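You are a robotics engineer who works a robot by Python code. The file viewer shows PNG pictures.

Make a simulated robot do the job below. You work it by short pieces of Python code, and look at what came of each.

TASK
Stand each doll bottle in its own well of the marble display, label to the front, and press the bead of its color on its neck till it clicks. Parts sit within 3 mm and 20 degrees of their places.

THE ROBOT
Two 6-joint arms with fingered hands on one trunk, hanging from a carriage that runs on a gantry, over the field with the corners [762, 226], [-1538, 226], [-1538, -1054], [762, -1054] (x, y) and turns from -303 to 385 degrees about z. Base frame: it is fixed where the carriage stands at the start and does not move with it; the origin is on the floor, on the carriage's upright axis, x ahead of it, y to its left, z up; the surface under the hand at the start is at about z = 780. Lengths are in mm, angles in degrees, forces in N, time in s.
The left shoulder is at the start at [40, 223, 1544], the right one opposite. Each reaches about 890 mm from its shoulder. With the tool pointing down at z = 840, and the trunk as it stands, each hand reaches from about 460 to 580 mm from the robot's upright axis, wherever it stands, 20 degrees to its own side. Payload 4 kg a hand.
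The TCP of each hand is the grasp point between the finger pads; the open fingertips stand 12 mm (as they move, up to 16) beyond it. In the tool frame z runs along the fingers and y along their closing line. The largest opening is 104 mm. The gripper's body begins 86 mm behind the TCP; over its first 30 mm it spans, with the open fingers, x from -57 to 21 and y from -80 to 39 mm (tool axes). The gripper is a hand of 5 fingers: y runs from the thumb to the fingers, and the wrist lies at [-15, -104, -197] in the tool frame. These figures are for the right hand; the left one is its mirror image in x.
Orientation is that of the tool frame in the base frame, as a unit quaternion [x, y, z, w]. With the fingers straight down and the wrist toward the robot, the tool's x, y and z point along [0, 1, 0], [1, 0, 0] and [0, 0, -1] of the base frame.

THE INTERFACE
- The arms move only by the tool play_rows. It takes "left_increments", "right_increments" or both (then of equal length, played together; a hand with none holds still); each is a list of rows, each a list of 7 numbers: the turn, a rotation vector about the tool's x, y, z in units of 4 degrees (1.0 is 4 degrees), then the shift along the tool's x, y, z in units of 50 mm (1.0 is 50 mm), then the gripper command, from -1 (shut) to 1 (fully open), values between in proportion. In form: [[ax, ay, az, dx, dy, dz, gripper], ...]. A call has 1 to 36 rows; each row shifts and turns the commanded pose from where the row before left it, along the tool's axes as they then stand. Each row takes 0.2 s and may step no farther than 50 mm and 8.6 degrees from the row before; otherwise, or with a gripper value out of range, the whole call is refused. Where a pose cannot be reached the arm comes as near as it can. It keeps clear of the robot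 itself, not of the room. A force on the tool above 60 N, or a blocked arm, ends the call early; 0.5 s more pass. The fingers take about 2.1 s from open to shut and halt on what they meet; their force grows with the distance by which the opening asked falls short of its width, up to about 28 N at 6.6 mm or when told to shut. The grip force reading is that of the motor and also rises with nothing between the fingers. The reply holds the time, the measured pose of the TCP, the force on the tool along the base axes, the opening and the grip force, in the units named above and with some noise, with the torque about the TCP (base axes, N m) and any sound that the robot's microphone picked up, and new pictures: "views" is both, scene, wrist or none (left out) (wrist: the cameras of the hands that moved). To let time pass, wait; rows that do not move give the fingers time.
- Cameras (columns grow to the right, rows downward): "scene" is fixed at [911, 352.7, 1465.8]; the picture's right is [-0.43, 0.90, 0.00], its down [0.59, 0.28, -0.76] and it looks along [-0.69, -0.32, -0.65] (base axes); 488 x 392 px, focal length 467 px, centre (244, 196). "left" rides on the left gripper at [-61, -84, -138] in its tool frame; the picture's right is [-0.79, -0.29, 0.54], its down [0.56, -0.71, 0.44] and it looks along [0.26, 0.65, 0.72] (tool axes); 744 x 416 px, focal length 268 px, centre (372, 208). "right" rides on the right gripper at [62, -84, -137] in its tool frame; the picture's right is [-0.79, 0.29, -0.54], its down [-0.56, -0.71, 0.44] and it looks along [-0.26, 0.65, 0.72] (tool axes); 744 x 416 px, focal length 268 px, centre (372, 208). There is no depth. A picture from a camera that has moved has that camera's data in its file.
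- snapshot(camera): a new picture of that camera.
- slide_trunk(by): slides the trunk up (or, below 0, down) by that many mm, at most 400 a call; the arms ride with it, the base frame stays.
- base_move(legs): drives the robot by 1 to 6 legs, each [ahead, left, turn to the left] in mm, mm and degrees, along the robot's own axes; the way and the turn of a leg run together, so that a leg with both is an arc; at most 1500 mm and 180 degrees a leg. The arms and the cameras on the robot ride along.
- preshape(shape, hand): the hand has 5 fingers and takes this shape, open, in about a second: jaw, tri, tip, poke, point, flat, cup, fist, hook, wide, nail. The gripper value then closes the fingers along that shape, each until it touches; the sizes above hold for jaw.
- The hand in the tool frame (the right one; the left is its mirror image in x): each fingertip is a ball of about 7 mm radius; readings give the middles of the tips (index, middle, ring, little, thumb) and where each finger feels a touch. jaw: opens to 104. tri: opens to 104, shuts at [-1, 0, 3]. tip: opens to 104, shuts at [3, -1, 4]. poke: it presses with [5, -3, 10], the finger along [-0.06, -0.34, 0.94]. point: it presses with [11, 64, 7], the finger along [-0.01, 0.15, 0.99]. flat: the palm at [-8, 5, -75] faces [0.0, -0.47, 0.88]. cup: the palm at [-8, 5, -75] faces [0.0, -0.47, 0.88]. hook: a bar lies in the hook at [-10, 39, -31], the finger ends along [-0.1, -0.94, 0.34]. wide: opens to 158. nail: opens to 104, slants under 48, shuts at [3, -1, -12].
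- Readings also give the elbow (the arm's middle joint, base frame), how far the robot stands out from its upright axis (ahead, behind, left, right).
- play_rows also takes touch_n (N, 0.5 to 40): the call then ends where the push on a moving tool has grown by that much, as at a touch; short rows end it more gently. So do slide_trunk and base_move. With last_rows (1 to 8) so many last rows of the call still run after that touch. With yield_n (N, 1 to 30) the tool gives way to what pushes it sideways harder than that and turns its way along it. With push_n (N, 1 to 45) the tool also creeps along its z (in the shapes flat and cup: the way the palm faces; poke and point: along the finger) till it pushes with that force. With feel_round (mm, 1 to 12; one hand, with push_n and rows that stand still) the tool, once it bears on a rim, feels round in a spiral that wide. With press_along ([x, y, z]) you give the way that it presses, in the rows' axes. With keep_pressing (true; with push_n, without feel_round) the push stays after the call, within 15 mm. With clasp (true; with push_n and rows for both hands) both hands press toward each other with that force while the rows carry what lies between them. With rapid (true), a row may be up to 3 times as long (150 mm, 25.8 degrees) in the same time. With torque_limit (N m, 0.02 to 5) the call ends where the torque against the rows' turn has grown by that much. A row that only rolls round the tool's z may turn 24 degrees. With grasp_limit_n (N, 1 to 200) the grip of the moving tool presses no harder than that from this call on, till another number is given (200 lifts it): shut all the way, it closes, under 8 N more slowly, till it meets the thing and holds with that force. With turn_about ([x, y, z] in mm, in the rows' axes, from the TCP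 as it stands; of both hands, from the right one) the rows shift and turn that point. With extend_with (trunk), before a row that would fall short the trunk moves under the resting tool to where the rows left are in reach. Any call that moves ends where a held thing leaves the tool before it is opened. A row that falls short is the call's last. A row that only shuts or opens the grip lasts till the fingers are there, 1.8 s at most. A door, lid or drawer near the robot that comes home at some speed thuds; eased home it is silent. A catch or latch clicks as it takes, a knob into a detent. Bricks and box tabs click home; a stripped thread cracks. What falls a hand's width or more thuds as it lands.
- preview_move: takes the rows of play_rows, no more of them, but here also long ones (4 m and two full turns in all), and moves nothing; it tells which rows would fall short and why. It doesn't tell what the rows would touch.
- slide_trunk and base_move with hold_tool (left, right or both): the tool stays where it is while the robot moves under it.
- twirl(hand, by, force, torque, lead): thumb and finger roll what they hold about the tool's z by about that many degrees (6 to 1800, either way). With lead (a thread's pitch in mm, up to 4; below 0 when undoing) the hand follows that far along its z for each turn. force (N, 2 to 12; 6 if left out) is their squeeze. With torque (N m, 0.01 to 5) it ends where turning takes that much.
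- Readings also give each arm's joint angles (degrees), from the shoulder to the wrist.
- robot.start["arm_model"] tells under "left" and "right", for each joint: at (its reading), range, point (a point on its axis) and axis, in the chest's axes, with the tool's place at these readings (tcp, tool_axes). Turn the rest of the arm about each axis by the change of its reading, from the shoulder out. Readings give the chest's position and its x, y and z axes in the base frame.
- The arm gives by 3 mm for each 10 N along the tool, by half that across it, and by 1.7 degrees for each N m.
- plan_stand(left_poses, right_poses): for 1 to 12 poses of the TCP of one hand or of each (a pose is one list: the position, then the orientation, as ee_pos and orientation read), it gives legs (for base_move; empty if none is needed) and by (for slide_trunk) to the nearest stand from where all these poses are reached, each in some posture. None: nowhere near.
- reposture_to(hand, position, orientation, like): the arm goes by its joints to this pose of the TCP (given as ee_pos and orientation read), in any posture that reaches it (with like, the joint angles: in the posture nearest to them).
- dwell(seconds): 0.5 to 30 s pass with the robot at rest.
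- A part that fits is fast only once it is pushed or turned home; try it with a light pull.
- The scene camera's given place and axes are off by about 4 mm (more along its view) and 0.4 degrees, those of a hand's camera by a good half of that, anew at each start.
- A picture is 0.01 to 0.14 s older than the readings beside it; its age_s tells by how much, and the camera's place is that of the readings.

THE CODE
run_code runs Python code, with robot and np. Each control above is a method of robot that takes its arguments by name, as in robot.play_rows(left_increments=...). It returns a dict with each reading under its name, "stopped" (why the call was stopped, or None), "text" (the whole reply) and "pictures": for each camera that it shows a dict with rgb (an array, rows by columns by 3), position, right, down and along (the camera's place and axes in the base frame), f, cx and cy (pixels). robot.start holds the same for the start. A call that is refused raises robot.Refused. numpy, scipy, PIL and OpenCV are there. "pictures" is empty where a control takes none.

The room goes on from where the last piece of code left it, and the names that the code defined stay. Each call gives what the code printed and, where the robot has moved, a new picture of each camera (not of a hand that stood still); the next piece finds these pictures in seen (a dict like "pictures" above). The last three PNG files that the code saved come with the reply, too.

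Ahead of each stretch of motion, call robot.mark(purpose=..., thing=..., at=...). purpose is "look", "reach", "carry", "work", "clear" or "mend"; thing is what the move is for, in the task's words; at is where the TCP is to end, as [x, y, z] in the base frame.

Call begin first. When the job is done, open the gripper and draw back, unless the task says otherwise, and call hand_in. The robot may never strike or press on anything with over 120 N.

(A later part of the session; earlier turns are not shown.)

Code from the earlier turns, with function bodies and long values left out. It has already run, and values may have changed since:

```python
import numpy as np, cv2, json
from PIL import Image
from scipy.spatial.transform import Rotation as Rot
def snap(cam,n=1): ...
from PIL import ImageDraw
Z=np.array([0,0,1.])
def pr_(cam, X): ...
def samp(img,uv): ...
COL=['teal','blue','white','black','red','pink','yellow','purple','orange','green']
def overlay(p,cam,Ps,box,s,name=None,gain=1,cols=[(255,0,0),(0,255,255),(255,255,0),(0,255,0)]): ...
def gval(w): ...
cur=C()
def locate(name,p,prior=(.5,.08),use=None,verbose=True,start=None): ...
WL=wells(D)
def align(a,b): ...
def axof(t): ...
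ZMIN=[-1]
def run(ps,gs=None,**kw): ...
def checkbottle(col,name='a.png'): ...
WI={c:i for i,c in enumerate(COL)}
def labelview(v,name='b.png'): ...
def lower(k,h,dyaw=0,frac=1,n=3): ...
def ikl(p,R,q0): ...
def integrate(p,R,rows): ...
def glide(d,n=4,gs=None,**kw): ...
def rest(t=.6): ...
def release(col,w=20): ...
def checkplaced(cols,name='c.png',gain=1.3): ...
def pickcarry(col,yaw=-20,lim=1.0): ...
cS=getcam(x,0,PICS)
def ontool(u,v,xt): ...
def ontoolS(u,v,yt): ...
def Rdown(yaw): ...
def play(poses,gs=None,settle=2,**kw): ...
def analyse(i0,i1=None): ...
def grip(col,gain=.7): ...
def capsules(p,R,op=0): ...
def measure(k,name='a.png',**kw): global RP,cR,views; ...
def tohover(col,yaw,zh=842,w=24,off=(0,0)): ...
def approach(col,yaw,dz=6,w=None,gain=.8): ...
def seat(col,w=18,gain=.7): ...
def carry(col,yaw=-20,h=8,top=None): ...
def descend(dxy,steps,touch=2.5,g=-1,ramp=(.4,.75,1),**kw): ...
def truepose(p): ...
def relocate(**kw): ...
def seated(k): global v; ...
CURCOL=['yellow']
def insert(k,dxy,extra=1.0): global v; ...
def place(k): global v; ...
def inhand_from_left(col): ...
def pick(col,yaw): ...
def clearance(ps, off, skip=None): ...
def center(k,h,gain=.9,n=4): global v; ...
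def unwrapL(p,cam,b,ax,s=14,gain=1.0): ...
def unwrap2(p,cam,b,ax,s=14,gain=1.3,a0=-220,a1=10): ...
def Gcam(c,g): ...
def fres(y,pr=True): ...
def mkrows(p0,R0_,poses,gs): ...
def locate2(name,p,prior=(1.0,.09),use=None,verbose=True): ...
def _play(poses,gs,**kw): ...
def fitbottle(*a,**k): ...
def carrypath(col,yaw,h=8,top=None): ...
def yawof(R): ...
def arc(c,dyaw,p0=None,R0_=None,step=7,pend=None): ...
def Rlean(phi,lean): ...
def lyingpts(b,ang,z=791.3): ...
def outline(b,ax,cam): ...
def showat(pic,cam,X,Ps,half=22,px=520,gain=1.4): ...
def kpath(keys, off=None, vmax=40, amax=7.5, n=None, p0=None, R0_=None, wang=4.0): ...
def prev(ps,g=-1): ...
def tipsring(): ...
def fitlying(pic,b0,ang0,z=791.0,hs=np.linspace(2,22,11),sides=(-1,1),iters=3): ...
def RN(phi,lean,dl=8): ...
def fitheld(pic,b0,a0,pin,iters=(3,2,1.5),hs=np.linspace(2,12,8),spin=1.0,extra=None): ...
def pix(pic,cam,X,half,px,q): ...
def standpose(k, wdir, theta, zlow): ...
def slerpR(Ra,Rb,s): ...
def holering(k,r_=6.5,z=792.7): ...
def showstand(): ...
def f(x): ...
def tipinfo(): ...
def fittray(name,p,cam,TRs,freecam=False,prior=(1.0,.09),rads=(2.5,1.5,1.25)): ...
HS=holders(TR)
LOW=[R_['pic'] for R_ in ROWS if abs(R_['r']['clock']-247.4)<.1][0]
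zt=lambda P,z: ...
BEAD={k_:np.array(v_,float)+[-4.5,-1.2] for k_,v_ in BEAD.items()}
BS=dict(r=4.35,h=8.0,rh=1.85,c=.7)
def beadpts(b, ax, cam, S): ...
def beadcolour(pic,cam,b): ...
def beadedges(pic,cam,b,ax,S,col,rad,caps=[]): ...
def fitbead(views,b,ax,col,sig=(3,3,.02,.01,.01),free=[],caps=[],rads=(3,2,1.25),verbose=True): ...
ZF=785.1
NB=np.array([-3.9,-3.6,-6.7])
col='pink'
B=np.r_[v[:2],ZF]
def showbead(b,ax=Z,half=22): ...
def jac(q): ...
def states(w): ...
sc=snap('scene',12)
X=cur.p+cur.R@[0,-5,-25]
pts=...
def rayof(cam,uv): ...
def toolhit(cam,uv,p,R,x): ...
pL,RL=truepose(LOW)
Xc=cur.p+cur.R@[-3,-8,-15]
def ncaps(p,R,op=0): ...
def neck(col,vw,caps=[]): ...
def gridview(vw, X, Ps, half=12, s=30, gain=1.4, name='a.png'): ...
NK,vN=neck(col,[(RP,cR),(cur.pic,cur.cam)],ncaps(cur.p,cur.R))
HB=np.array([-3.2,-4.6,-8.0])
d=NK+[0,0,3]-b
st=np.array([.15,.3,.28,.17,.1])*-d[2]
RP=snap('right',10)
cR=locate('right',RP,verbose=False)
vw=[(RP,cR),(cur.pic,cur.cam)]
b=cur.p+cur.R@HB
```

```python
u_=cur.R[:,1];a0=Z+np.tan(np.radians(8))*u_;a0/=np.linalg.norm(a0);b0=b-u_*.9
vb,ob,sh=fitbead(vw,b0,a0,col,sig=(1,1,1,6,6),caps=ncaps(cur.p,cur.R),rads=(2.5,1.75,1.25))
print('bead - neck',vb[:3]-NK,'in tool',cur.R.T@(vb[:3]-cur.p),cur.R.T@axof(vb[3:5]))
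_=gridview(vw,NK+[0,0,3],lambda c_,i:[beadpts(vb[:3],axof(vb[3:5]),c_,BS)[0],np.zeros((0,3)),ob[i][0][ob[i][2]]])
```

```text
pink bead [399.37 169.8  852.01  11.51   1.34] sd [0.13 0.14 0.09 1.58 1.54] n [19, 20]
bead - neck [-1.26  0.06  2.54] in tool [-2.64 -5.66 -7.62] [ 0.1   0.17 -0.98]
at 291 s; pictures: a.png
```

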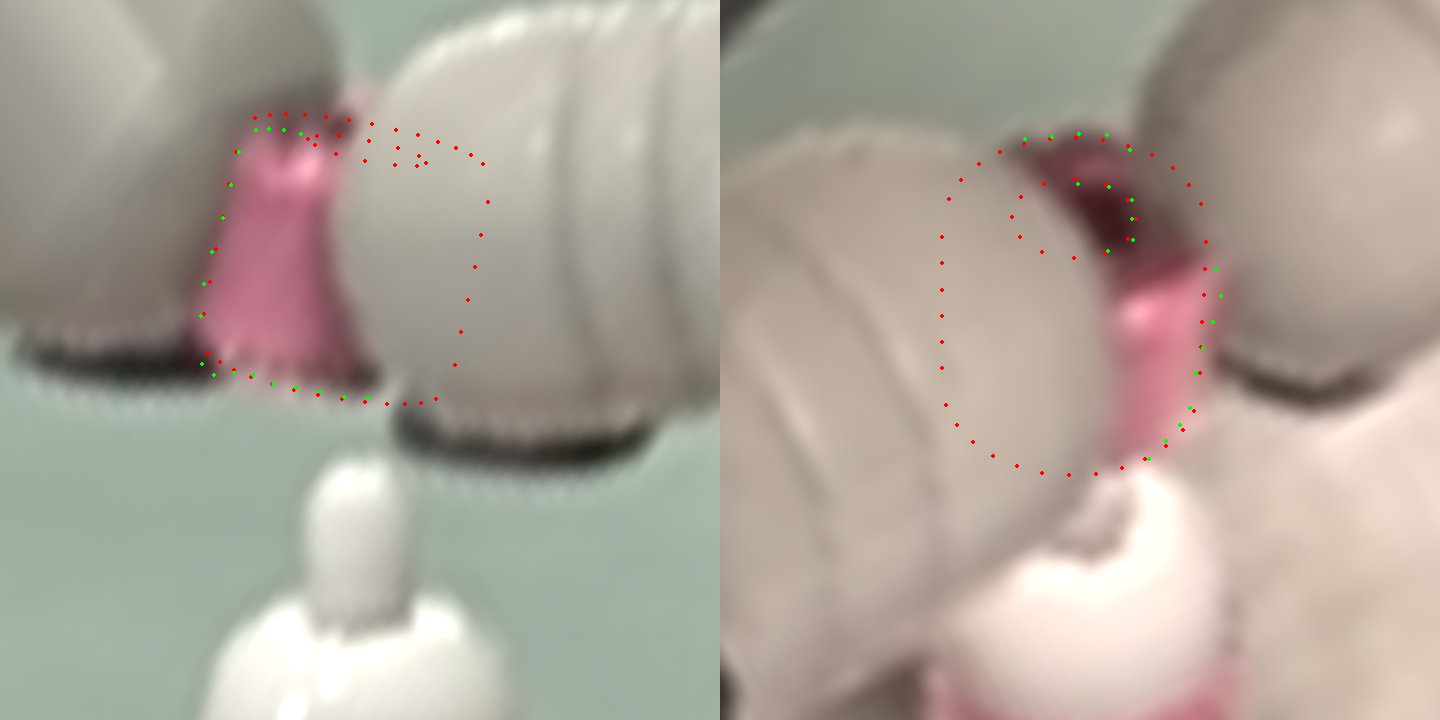

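```python
HB=cur.R.T@(vb[:3]-cur.p)+[-.15,.1,0];HA=cur.R.T@axof([9.5,-1.5])
Rn=Rot.from_rotvec(Rot.from_matrix(align(cur.R@HA,Z)).as_rotvec()*.8).as_matrix()@cur.R
b=cur.p+cur.R@HB;d=NK+[0,0,1.3]-b;d[:2]*=.75
ps=kpath([(b+d,Rn)],off=HB,n=5);print(prev(ps))
r=play(ps,-1,touch_n=2);relocate()
def beadmeasure(col,sig=(.7,.7,.7,4,4),show=True):
    global RP,cR,vw,vb,HB,HA
    RP=snap('right',10);cR=locate('right',RP,verbose=False);vw=[(RP,cR),(cur.pic,cur.cam)];b=cur.p+cur.R@HB
    vb,ob,sh=fitbead(vw,b,cur.R@HA,col,sig=sig,caps=ncaps(cur.p,cur.R),rads=(2.5,1.75,1.25))
    print('bead - neck',vb[:3]-NK,'hand says',b-NK,'in tool',cur.R.T@(vb[:3]-cur.p),np.degrees(cur.R.T@axof(vb[3:5]))[:2])
    if show: gridview(vw,NK+[0,0,2],lambda c_,i:[beadpts(vb[:3],axof(vb[3:5]),c_,BS)[0],outline(vN[:3],axof(vN[3:5]),c_),ob[i][0][ob[i][2]]])
    return vb
beadmeasure(col)
```

```text
every row is in reach
t 292.6 F [-0.4, 0.7, 0.8] mean None w 3.9 g 4.8 tips [-6.3, 6.6, -11.6] [-0.2, -10.8, -13.5] touch [[-4.2, 2.0, -11.5], [-1.6, -6.1, -13.1]]  
locate 235 med 0.17 tipshift [ 0.62  0.54 -0.92]
pink bead [401.09 170.19 849.4    2.88   4.12] sd [0.11 0.15 0.08 1.45 1.51] n [18, 21]
bead - neck [ 0.46  0.45 -0.06] hand says [ 0.61  0.45 -0.23] in tool [-2.85 -5.67 -7.81] [7.13 8.17]
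at 293 s; pictures: scene, left, a.png
```

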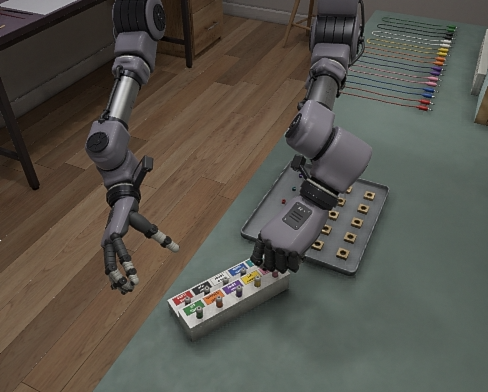

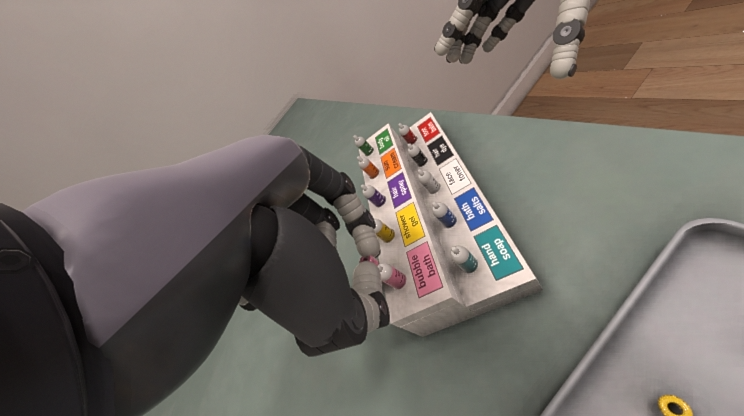

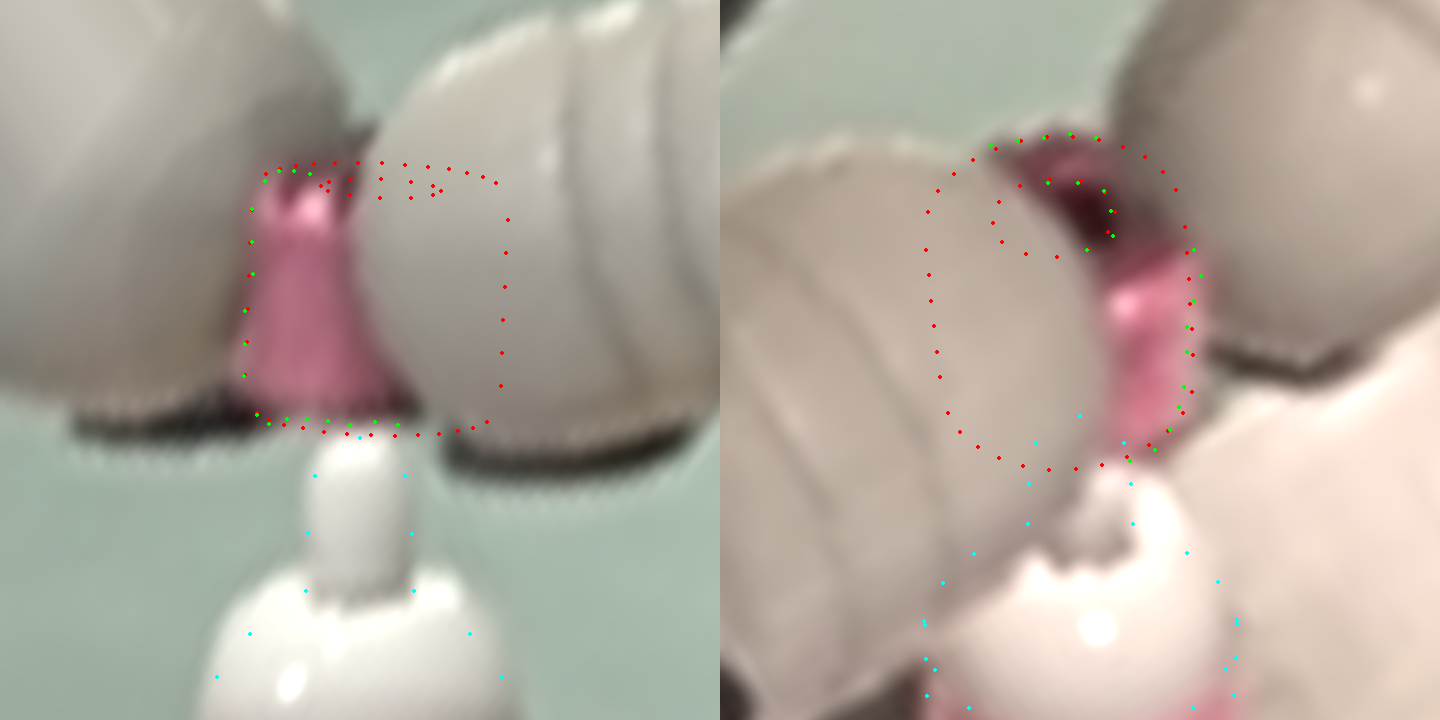

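```python
robot.mark(purpose='work',thing='press the pink bead on the neck',at=(cur.p-[0,0,6]).tolist())
r=descend([-.2,-.25],[.5,.7,.8,.9,.9,.9,.8,.7,.6,.5],touch=3.5);tipinfo();beadmeasure(col,sig=(.7,.7,1.2,4,4))
```

```text
t 295.2 F [0.2, 0.7, 1.3] mean None w 2.8 g 4.9 tips [-6.3, 6.6, -11.6] [-1.9, -11.2, -13.6] touch [[-4.3, 1.3, -11.1], [-3.3, -5.6, -12.4]] STOP:stopped in row 10 (left hand): the force on the tool changed by as much as was asked; the commanded pose now lies on the row's line, as far along as the tool got 
locate 229 med 0.16 tipshift [-0.44  1.58 -1.03]
moved [ 0.2  -0.94 -4.89]
index [-6.3, 6.6, -11.6] [407.9 162.1 850.4]
thumb [-1.9, -11.2, -13.6] [393.5 173.5 850.2]
touch0 [-4.3, 1.3, -11.1] [404.1 166.1 849.3]
touch4 [-3.3, -5.6, -12.4] [398.1 169.9 849.7]
pink bead [401.51 168.74 844.02   2.47   6.75] sd [0.12 0.13 0.08 1.54 1.41] n [19, 20]
bead - neck [ 0.87 -1.   -5.44] hand says [ 0.8  -0.47 -5.13] in tool [-3.26 -5.32 -7.28] [9.24 6.77]
at 295 s; pictures: scene, left, a.png
```

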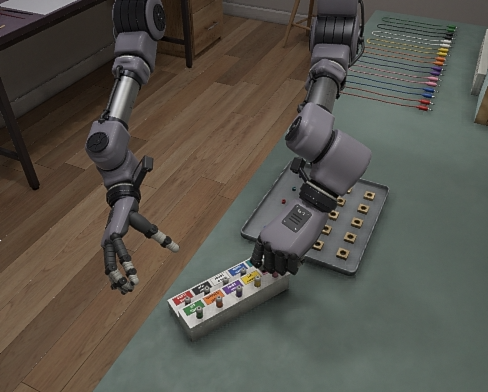

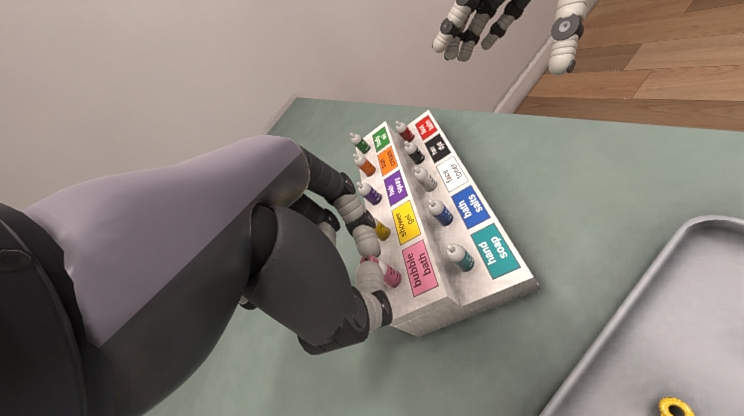

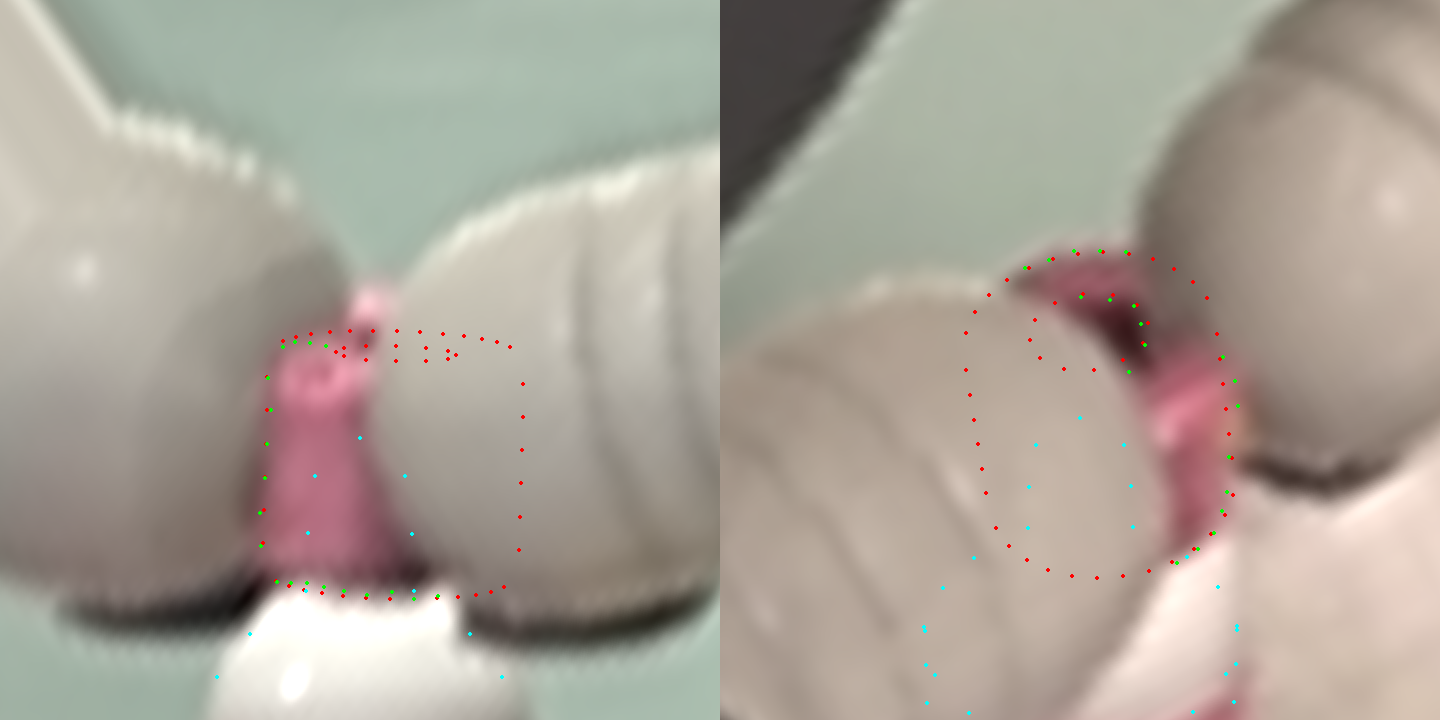

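```python
dn=(cur.R.T@np.array([0,0,-1.])).tolist();p0=cur.p.copy()
r=play([(cur.p,cur.R)]*5,-1,push_n=8,press_along=dn,grasp_limit_n=10);relocate();print('moved',cur.p-p0);tipinfo();beadmeasure(col,sig=(.7,.7,1.2,4,4))
print([k_ for k_ in r if k_ not in cur.r or not k_.startswith(('left_','right_'))])
```

```text
t 296.3 F [-1.5, 0.2, 7.4] mean [-1.82, -0.08, 5.55] w 3.6 g 10.0 tips [-5.6, 4.9, -12.9] [-1.1, -8.6, -14.7] touch [[-5.3, 1.1, -12.9], [-2.8, -4.9, -10.4]]  
locate 232 med 0.15 tipshift [-0.1   0.71  0.02]
moved [-0.04  0.56 -1.99]
index [-5.6, 4.9, -12.9] [406.5 164.  849.5]
thumb [-1.1, -8.6, -14.7] [395.9 173.7 849.7]
touch0 [-5.3, 1.1, -12.9] [403.2 165.8 849. ]
touch4 [-2.8, -4.9, -10.4] [399.1 170.5 845.8]
pink bead [402.18 169.7  843.65   4.09   0.8 ] sd [0.13 0.18 0.1  1.64 2.1 ] n [16, 19]
bead - neck [ 1.55 -0.04 -5.82] hand says [ 0.75  0.08 -7.13] in tool [-2.52 -4.62 -8.81] [ 4.61 10.82]
['stopped', 'text', 'clock', "left joints allow a turn about the tool's z of", 'trunk travel left (down, up)', 'robot x, y, heading', 'stands out', 'chest position', 'chest axes', 'pictures']
at 296 s; pictures: scene, a.png
```

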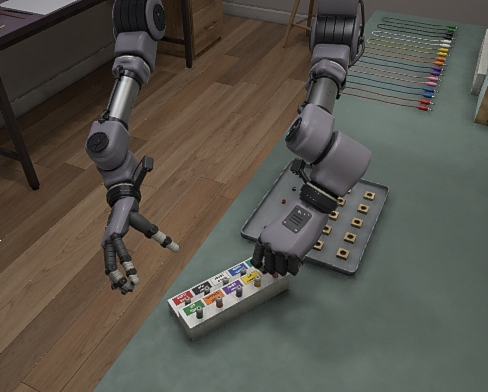

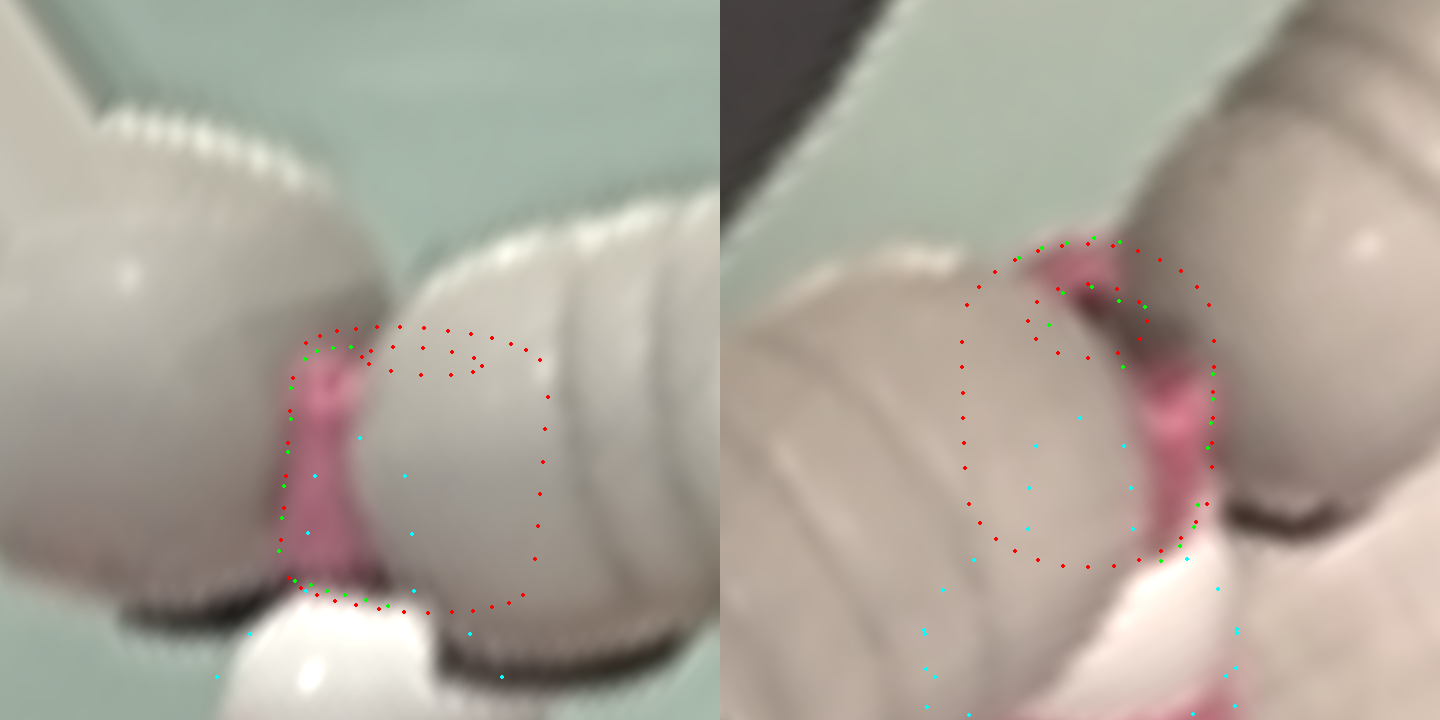

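```python
p0=cur.p.copy()
r=play([(cur.p,cur.R)]*6,-1,push_n=14,press_along=dn);relocate();print('moved',cur.p-p0);tipinfo();beadmeasure(col,sig=(.7,.7,1.2,4,4))
print(r['text'][-400:])
```

```text
t 297.8 F [-5.3, -1.5, 15.3] mean [-4.26, -0.43, 13.25] w 5.0 g 10.0 tips [-5.6, 4.9, -12.9] [-1.1, -8.6, -14.7] touch [[-5.3, 1.7, -12.3], [-3.1, -4.5, -9.3]]  
locate 233 med 0.16 tipshift [-0.19 -0.51 -0.67]
moved [ 0.58  0.23 -0.56]
index [-5.6, 4.9, -12.9] [407.  164.2 848.9]
thumb [-1.1, -8.6, -14.7] [396.5 173.9 849.1]
touch0 [-5.3, 1.7, -12.3] [404.4 165.8 847.9]
touch4 [-3.1, -4.5, -9.3] [400.1 170.3 844.2]
pink bead [402.64 170.09 843.68   1.94  -2.01] sd [0.14 0.16 0.12 1.66 1.78] n [13, 20]
bead - neck [ 2.01  0.35 -5.79] hand says [ 1.32  0.3  -7.71] in tool [-2.39 -4.7  -9.42] [ 1.21 10.14]
s: [9.5, -9.2, 0.0, 56.2, 88.3, -22.6, -45.1]
right_elbow: [99.3, -277.8, 1100.4]
left joints allow a turn about the tool's z of: [100.0, -70.0]
trunk travel left (down, up): [-683.0, 117.0]
robot x, y, heading: [-58.3, -133.0, 10.1]
stands out: [599.0, 94.0, 356.0, 286.0]
chest position: [-52.5, -134.1, 1429.7]
chest axes: [[0.9851, 0.1721, 0.0001], [-0.1721, 0.9851, 0.0003], [0.0, -0.0004, 1.0]]
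at 298 s; pictures: scene, a.png
```

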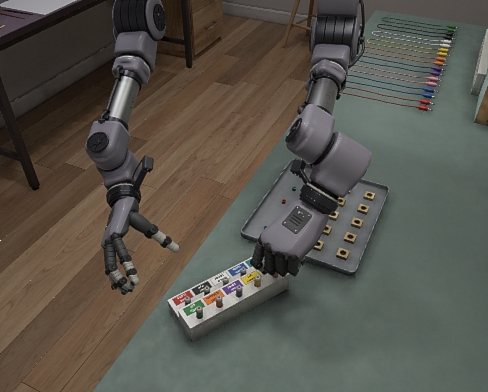

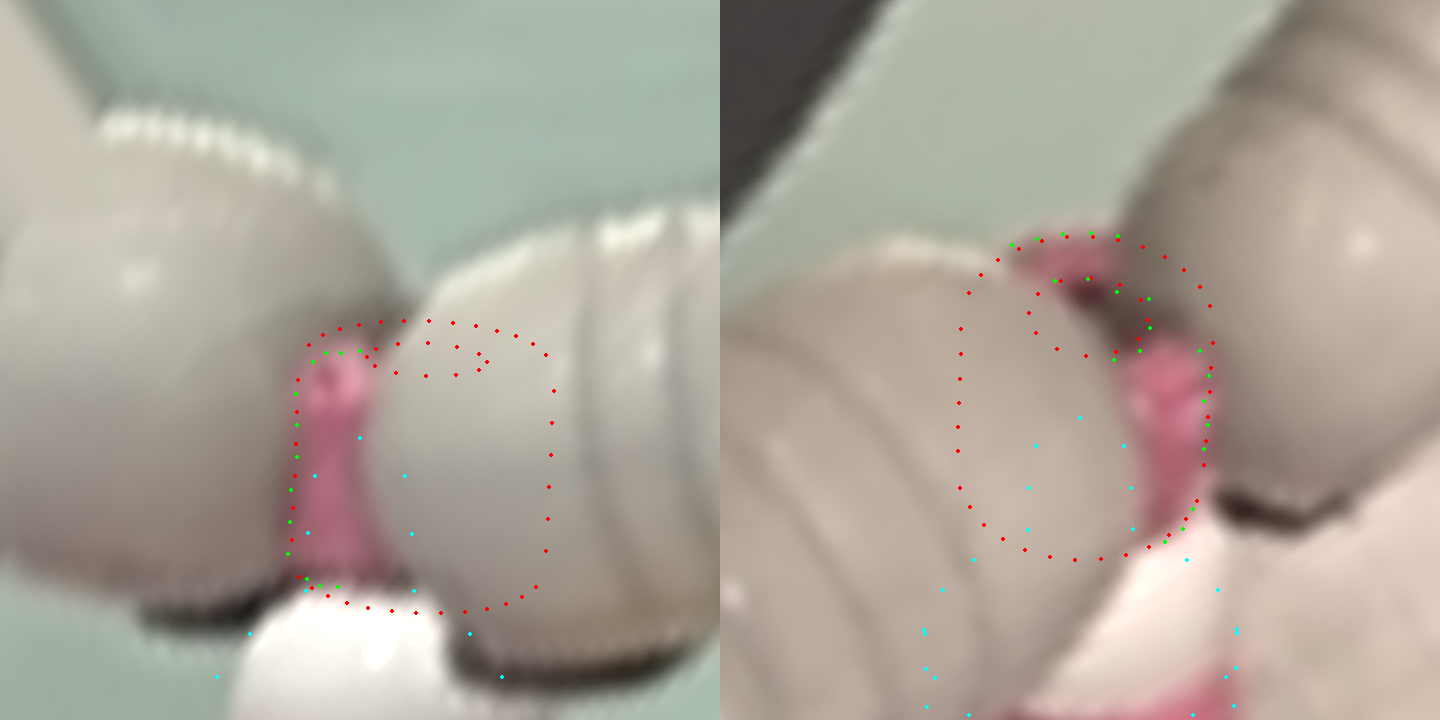

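```python
p0=cur.p.copy()
r=play([(p0+[-.4,0,2],cur.R),(p0+[-.8,0,3.8],cur.R),(p0+[-.8,0,3.8],cur.R)],[-1,-1,gval(15)],settle=0,grasp_limit_n=5);relocate();print('moved',cur.p-p0)
RP=snap('right',10);cR=locate('right',RP,verbose=False);vw=[(RP,cR),(cur.pic,cur.cam)]
vb,ob,sh=fitbead(vw,NK-[0,0,5.5],Z,col,sig=(1,1,1,4,4),caps=ncaps(cur.p,cur.R,5.5),rads=(2.5,1.75,1.25));print(vb[:3]-NK)
_=gridview(vw,NK+[0,0,-2],lambda c_,i:[beadpts(vb[:3],axof(vb[3:5]),c_,BS)[0],outline(vN[:3],axof(vN[3:5]),c_)],half=14,s=26);tipinfo()
```

```text
t 299.7 F [-0.9, 0.3, -0.8] mean None w 15.2 g 0.0 tips [-7.4, 14.1, -12.0] [0.1, -16.0, -12.8] touch []  
locate 223 med 0.14 tipshift [ 0.07  0.45 -0.56]
moved [-2.29 -1.78 -1.71]
pink bead [400.56 169.56 844.8   -0.43  -0.68] sd [0.09 0.09 0.04 1.09 0.94] n [38, 44]
[-0.07 -0.18 -4.66]
index [-7.4, 14.1, -12.0] [412.4 156.9 847.4]
thumb [0.1, -16.0, -12.8] [388.3 176.3 844.6]
at 300 s; pictures: scene, left, a.png
```

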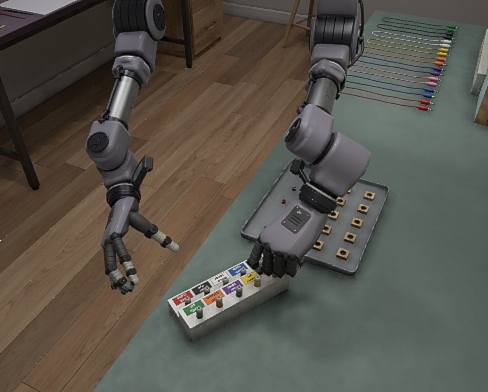

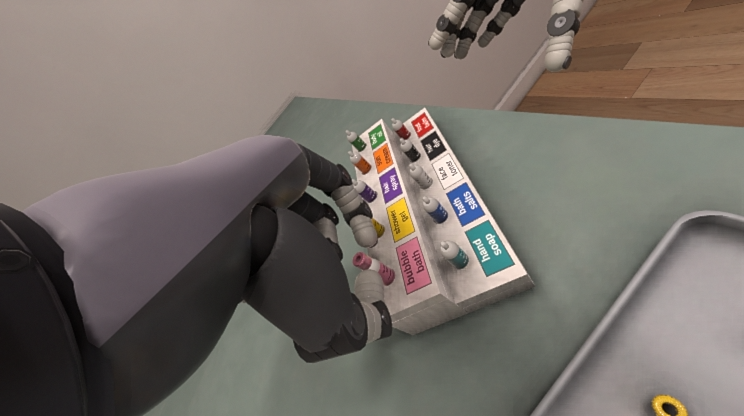

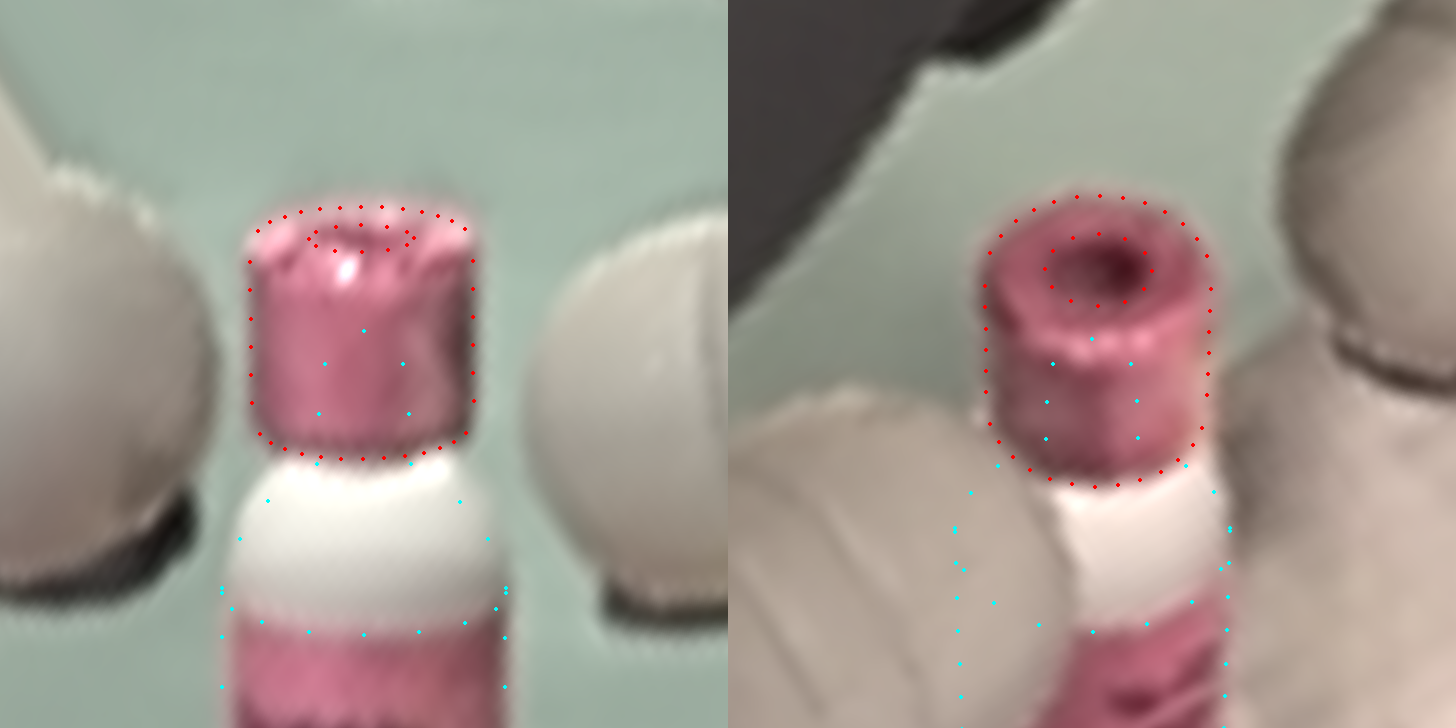

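```python
PR=np.array([-3.3,-4.4,-6.8]);TOP=np.r_[vb[:2],vb[2]+8]
c0=cur.p+cur.R@PR;print(c0-TOP)
d=TOP+[0,0,3]-c0;p0=cur.p.copy()
ps=[(p0+np.r_[d[:2]*a_*.8,d[2]*b_],cur.R) for a_,b_ in [(.1,.12),(.3,.42),(.6,.75),(.9,.95),(1,1),(1,1)]]
r=play(ps,[cur.g]*5+[-1],settle=0,grasp_limit_n=5);relocate();tipinfo();print(cur.p+cur.R@PR-TOP)
def pressview():
    global RP,cR,vw
    RP=snap('right',10);cR=locate('right',RP,verbose=False);vw=[(RP,cR),(cur.pic,cur.cam)]
    gridview(vw,TOP-[0,0,2],lambda c_,i:[beadpts(TOP-[0,0,8],Z,c_,BS)[0],np.array([cur.p+cur.R@PR])],half=14,s=26)
pressview()
```

```text
[  0.07  -2.25 -13.41]
t 302.1 F [-0.2, 0.5, 0.6] mean None w 0.2 g 4.9 tips [-6.5, 2.1, -11.7] [-1.3, -6.9, -13.0] touch []  
locate 243 med 0.17 tipshift [0.24 0.34 1.19]
index [-6.5, 2.1, -11.7] [403.  164.4 861.1]
thumb [-1.3, -6.9, -13.0] [396.9 172.9 861.5]
[ 1.08 -0.57  2.12]
at 302 s; pictures: scene, left, a.png
```

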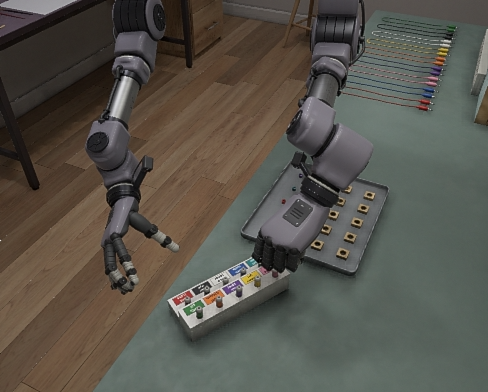

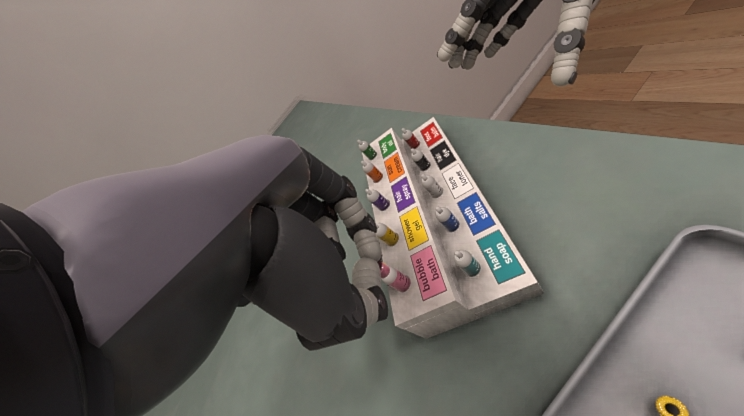

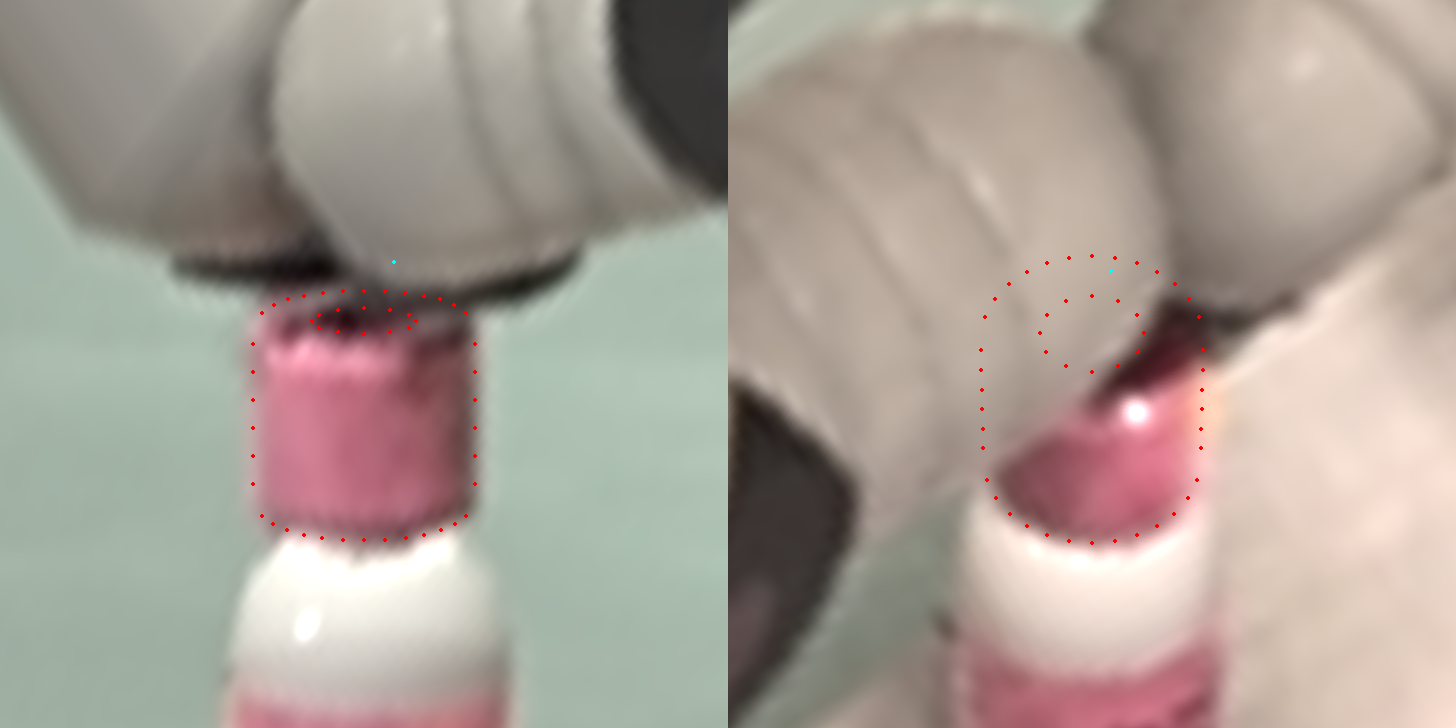

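```python
dn=(cur.R.T@np.array([0,0,-1.])).tolist();p0=cur.p.copy()
r=play([(cur.p,cur.R)]*6,-1,push_n=8,press_along=dn);relocate();print('moved',cur.p-p0);tipinfo();pressview()
```

```text
t 303.5 F [-2.1, 0.1, 9.3] mean [-1.41, -0.03, 5.99] w 0.2 g 5.3 tips [-6.5, 2.1, -11.7] [0.0, -6.4, -13.6] touch [[-2.5, -4.6, -7.8]]  ['heard: snap']
locate 239 med 0.16 tipshift [-0.16 -0.11 -1.11]
moved [ 0.54  0.38 -3.96]
index [-6.5, 2.1, -11.7] [403.6 164.8 857.2]
thumb [0.0, -6.4, -13.6] [398.4 174.3 858.2]
touch4 [-2.5, -4.6, -7.8] [399.7 171.2 852.6]
at 304 s; pictures: scene, left, a.png
```

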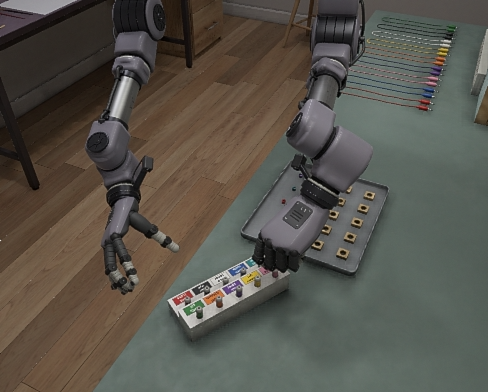

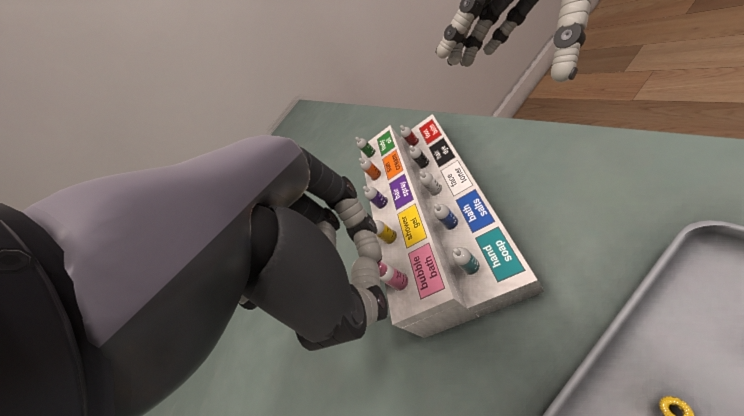

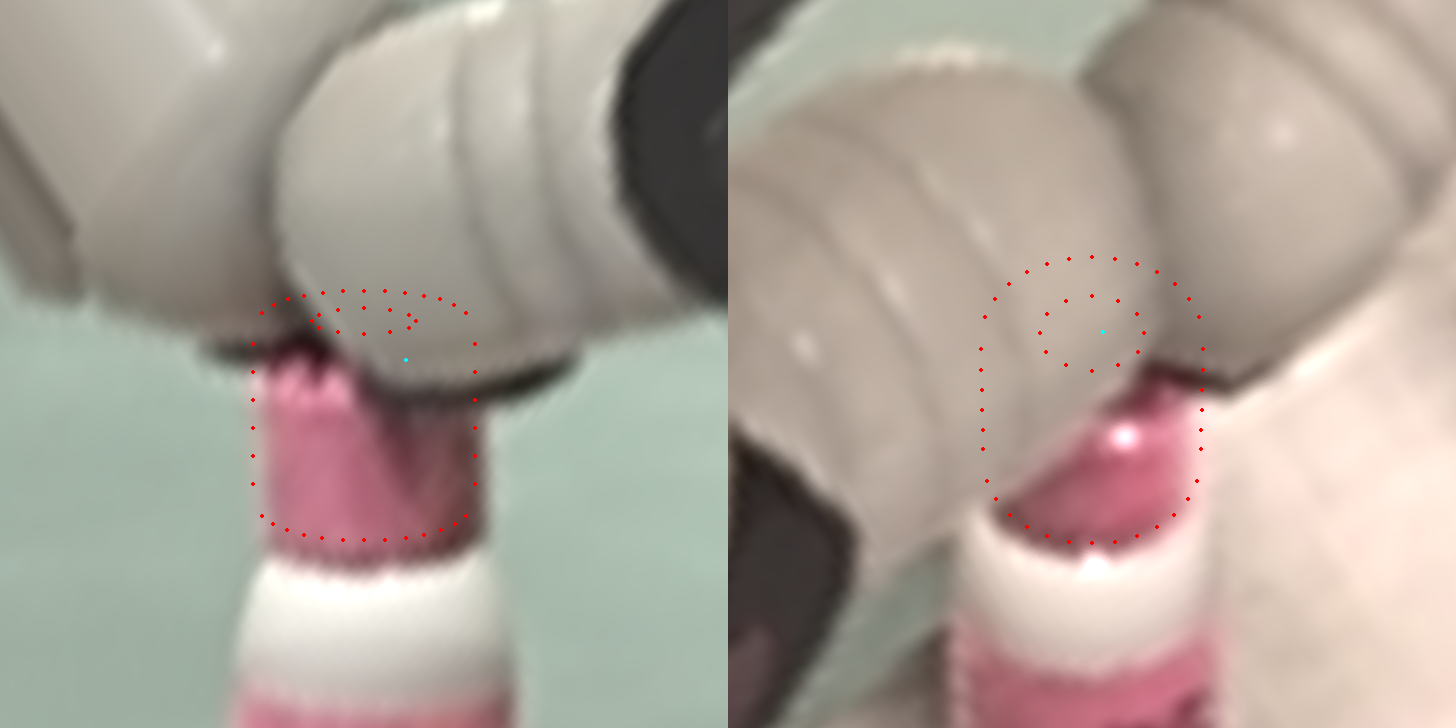

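```python
DONE=['pink'];LEFT=[c_ for c_ in COL if c_!='pink']
def segd(P,a,b): t=np.clip((P-a)@(b-a)/((b-a)@(b-a)),0,1);return np.linalg.norm(P-a-t[:,None]*(b-a),axis=1)
def curled(p,R): return [(p+R@np.array(a,float),p+R@np.array(b,float),r) for a,b,r in [((10,22,-34),(10,3,-36),7.8),((27,18,-42),(27,0,-44),7.8),((43,10,-54),(43,-5,-56),7.5)]]
def obstacles(skip):
    P=[];t=np.linspace(0,2*np.pi,12,endpoint=False);ring=np.c_[np.cos(t),np.sin(t),0*t]
    for c_ in LEFT:
        if c_!=skip: P+= [np.r_[BEAD[c_],ZF+z]+4.3*ring for z in (4,8)]
    for h in HS: P.append(h+np.array([[a,b,0] for a in (-10,-5,0,5,10) for b in (-10,0,10)]))
    s=np.linspace(0,1,90)[:,None];C=np.array([[37.5,62,796.7],[308,55.5,796.7],[314,297,796.7],[43.5,303,796.7]])
    for i in range(4): P.append(C[i]*(1-s)+C[(i+1)%4]*s)
    return np.vstack(P)
def pickclear(col,yaw):
    Rg=Rdown(yaw);p=np.r_[BEAD[col],ZF]-Rg@NB;P=obstacles(col)
    return min((segd(P,a,b)-r).min() for a,b,r in ncaps(p,Rg,6)+curled(p,Rg))
sc=snap('scene',8);Image.fromarray(np.array(overlay(sc,cS,[obstacles(None)],(230,150,400,290),6,None,1.3))).save('b.png')
NB=np.array([-3.6,-4.2,-6.9])
for c_ in LEFT: print(c_,[(y,round(pickclear(c_,y),1)) for y in (-10,-20,-30,-40,-50,-60,-70)])
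def tobead(col,yaw,h=13):
    global B
    Rg=Rdown(yaw);B=np.r_[BEAD[col],ZF];c0=cur.p+cur.R@NB;cg=B+[0,0,h];dirn=(cg-c0)*[1,1,0];L_=np.linalg.norm(dirn);dirn/=L_
    top=max(c0[2]+17,866);s1=max(60,(c0[0]-355)/max(.3,-dirn[0]));s1=min(s1,L_-70)
    keys=[(c0+[0,0,11],cur.R),(zt(c0+dirn*7,c0[2]+.75*(top-c0[2])),cur.R),(zt(c0+dirn*32,top),slerpR(cur.R,Rg,.25)),(zt(c0+dirn*s1,top-6),slerpR(cur.R,Rg,.7)),(cg-dirn*16+[0,0,14],Rg),(cg,Rg)]
    ps=kpath(keys,off=NB,vmax=40);cl=clearance(ps[3:],NB);print('rows',len(ps),'clearance',cl)
    robot.mark(purpose='reach',thing=col+' bead',at=(B-Rg@NB).tolist())
    r=run(ps,[cur.g]*3+[gval(19)]*(len(ps)-3))
    v,ob,sh=fitbead([(cur.pic,cur.cam)],B,Z,col,caps=ncaps(cur.p,cur.R,7));print('bead moved',v[:2]-B[:2])
    showbead(v[:3]);return v
col='red';v=tobead(col,-32);print('err tool',cur.R.T@(B-cur.p)-NB)
RP=snap('right',10);cR=locate('right',RP,verbose=False)
vb,ob,sh=fitbead([(RP,cR)],WL[5]+[0,0,20],Z,'pink',sig=(.5,.5,1,3,3));print(vb[:3]-WL[5]);checkplaced(['pink','yellow'])
```

```text
teal [(-10, np.float64(5.7)), (-20, np.float64(11.8)), (-30, np.float64(13.4)), (-40, np.float64(11.6)), (-50, np.float64(7.3)), (-60, np.float64(0.9)), (-70, np.float64(-4.7))]
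blue [(-10, np.float64(3.7)), (-20, np.float64(5.3)), (-30, np.float64(7.9)), (-40, np.float64(9.7)), (-50, np.float64(6.6)), (-60, np.float64(4.3)), (-70, np.float64(2.9))]
white [(-10, np.float64(-5.8)), (-20, np.float64(-1.3)), (-30, np.float64(5.0)), (-40, np.float64(10.3)), (-50, np.float64(6.3)), (-60, np.float64(3.3)), (-70, np.float64(2.2))]
black [(-10, np.float64(-7.9)), (-20, np.float64(-5.7)), (-30, np.float64(-2.5)), (-40, np.float64(1.7)), (-50, np.float64(6.7)), (-60, np.float64(2.4)), (-70, np.float64(0.5))]
red [(-10, np.float64(0.8)), (-20, np.float64(5.9)), (-30, np.float64(12.1)), (-40, np.float64(6.4)), (-50, np.float64(-0.0)), (-60, np.float64(-5.8)), (-70, np.float64(-7.9))]
yellow [(-10, np.float64(-5.5)), (-20, np.float64(-4.3)), (-30, np.float64(-2.2)), (-40, np.float64(0.8)), (-50, np.float64(4.6)), (-60, np.float64(9.0)), (-70, np.float64(10.7))]
purple [(-10, np.float64(-8.4)), (-20, np.float64(-10.6)), (-30, np.float64(-8.1)), (-40, np.float64(-4.0)), (-50, np.float64(1.1)), (-60, np.float64(4.3)), (-70, np.float64(2.8))]
orange [(-10, np.float64(-5.6)), (-20, np.float64(-0.0)), (-30, np.float64(6.4)), (-40, np.float64(12.9)), (-50, np.float64(12.1)), (-60, np.float64(7.2)), (-70, np.float64(4.0))]
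green [(-10, np.float64(12.4)), (-20, np.float64(18.5)), (-30, np.float64(20.3)), (-40, np.float64(15.9)), (-50, np.float64(10.0)), (-60, np.float64(5.8)), (-70, np.float64(3.9))]
rows 10 clearance 99
t 306.0 F [1.2, -0.7, -0.2] mean [-0.22, 0.18, 0.0] w 17.7 g 0.0 tips [-7.1, 15.4, -12.4] [0.4, -17.0, -12.5] touch []  
locate 29 med 0.1 tipshift [-1.26  0.52 -0.47]
true err [-1.7  -1.06 -3.18]
red bead [175.29  98.87 785.1    0.     0.  ] sd [3.   3.   0.02 0.01 0.01] n [0]
bead moved [0. 0.]
err tool [1.82 0.18 9.85]
pink bead [400.75 169.44 843.75  -0.04  -0.17] sd [0.11 0.48 0.14 1.18 1.28] n [38]
[ 0.61 -0.15 20.39]
pink foot - well [ 0.51 -0.1  -8.84] tilt [0.46 0.4 ]
yellow foot - well [ 0.17 -0.05 -8.87] tilt [0.26 0.33]
at 306 s; pictures: scene, left, b.png, a.png, c.png
```

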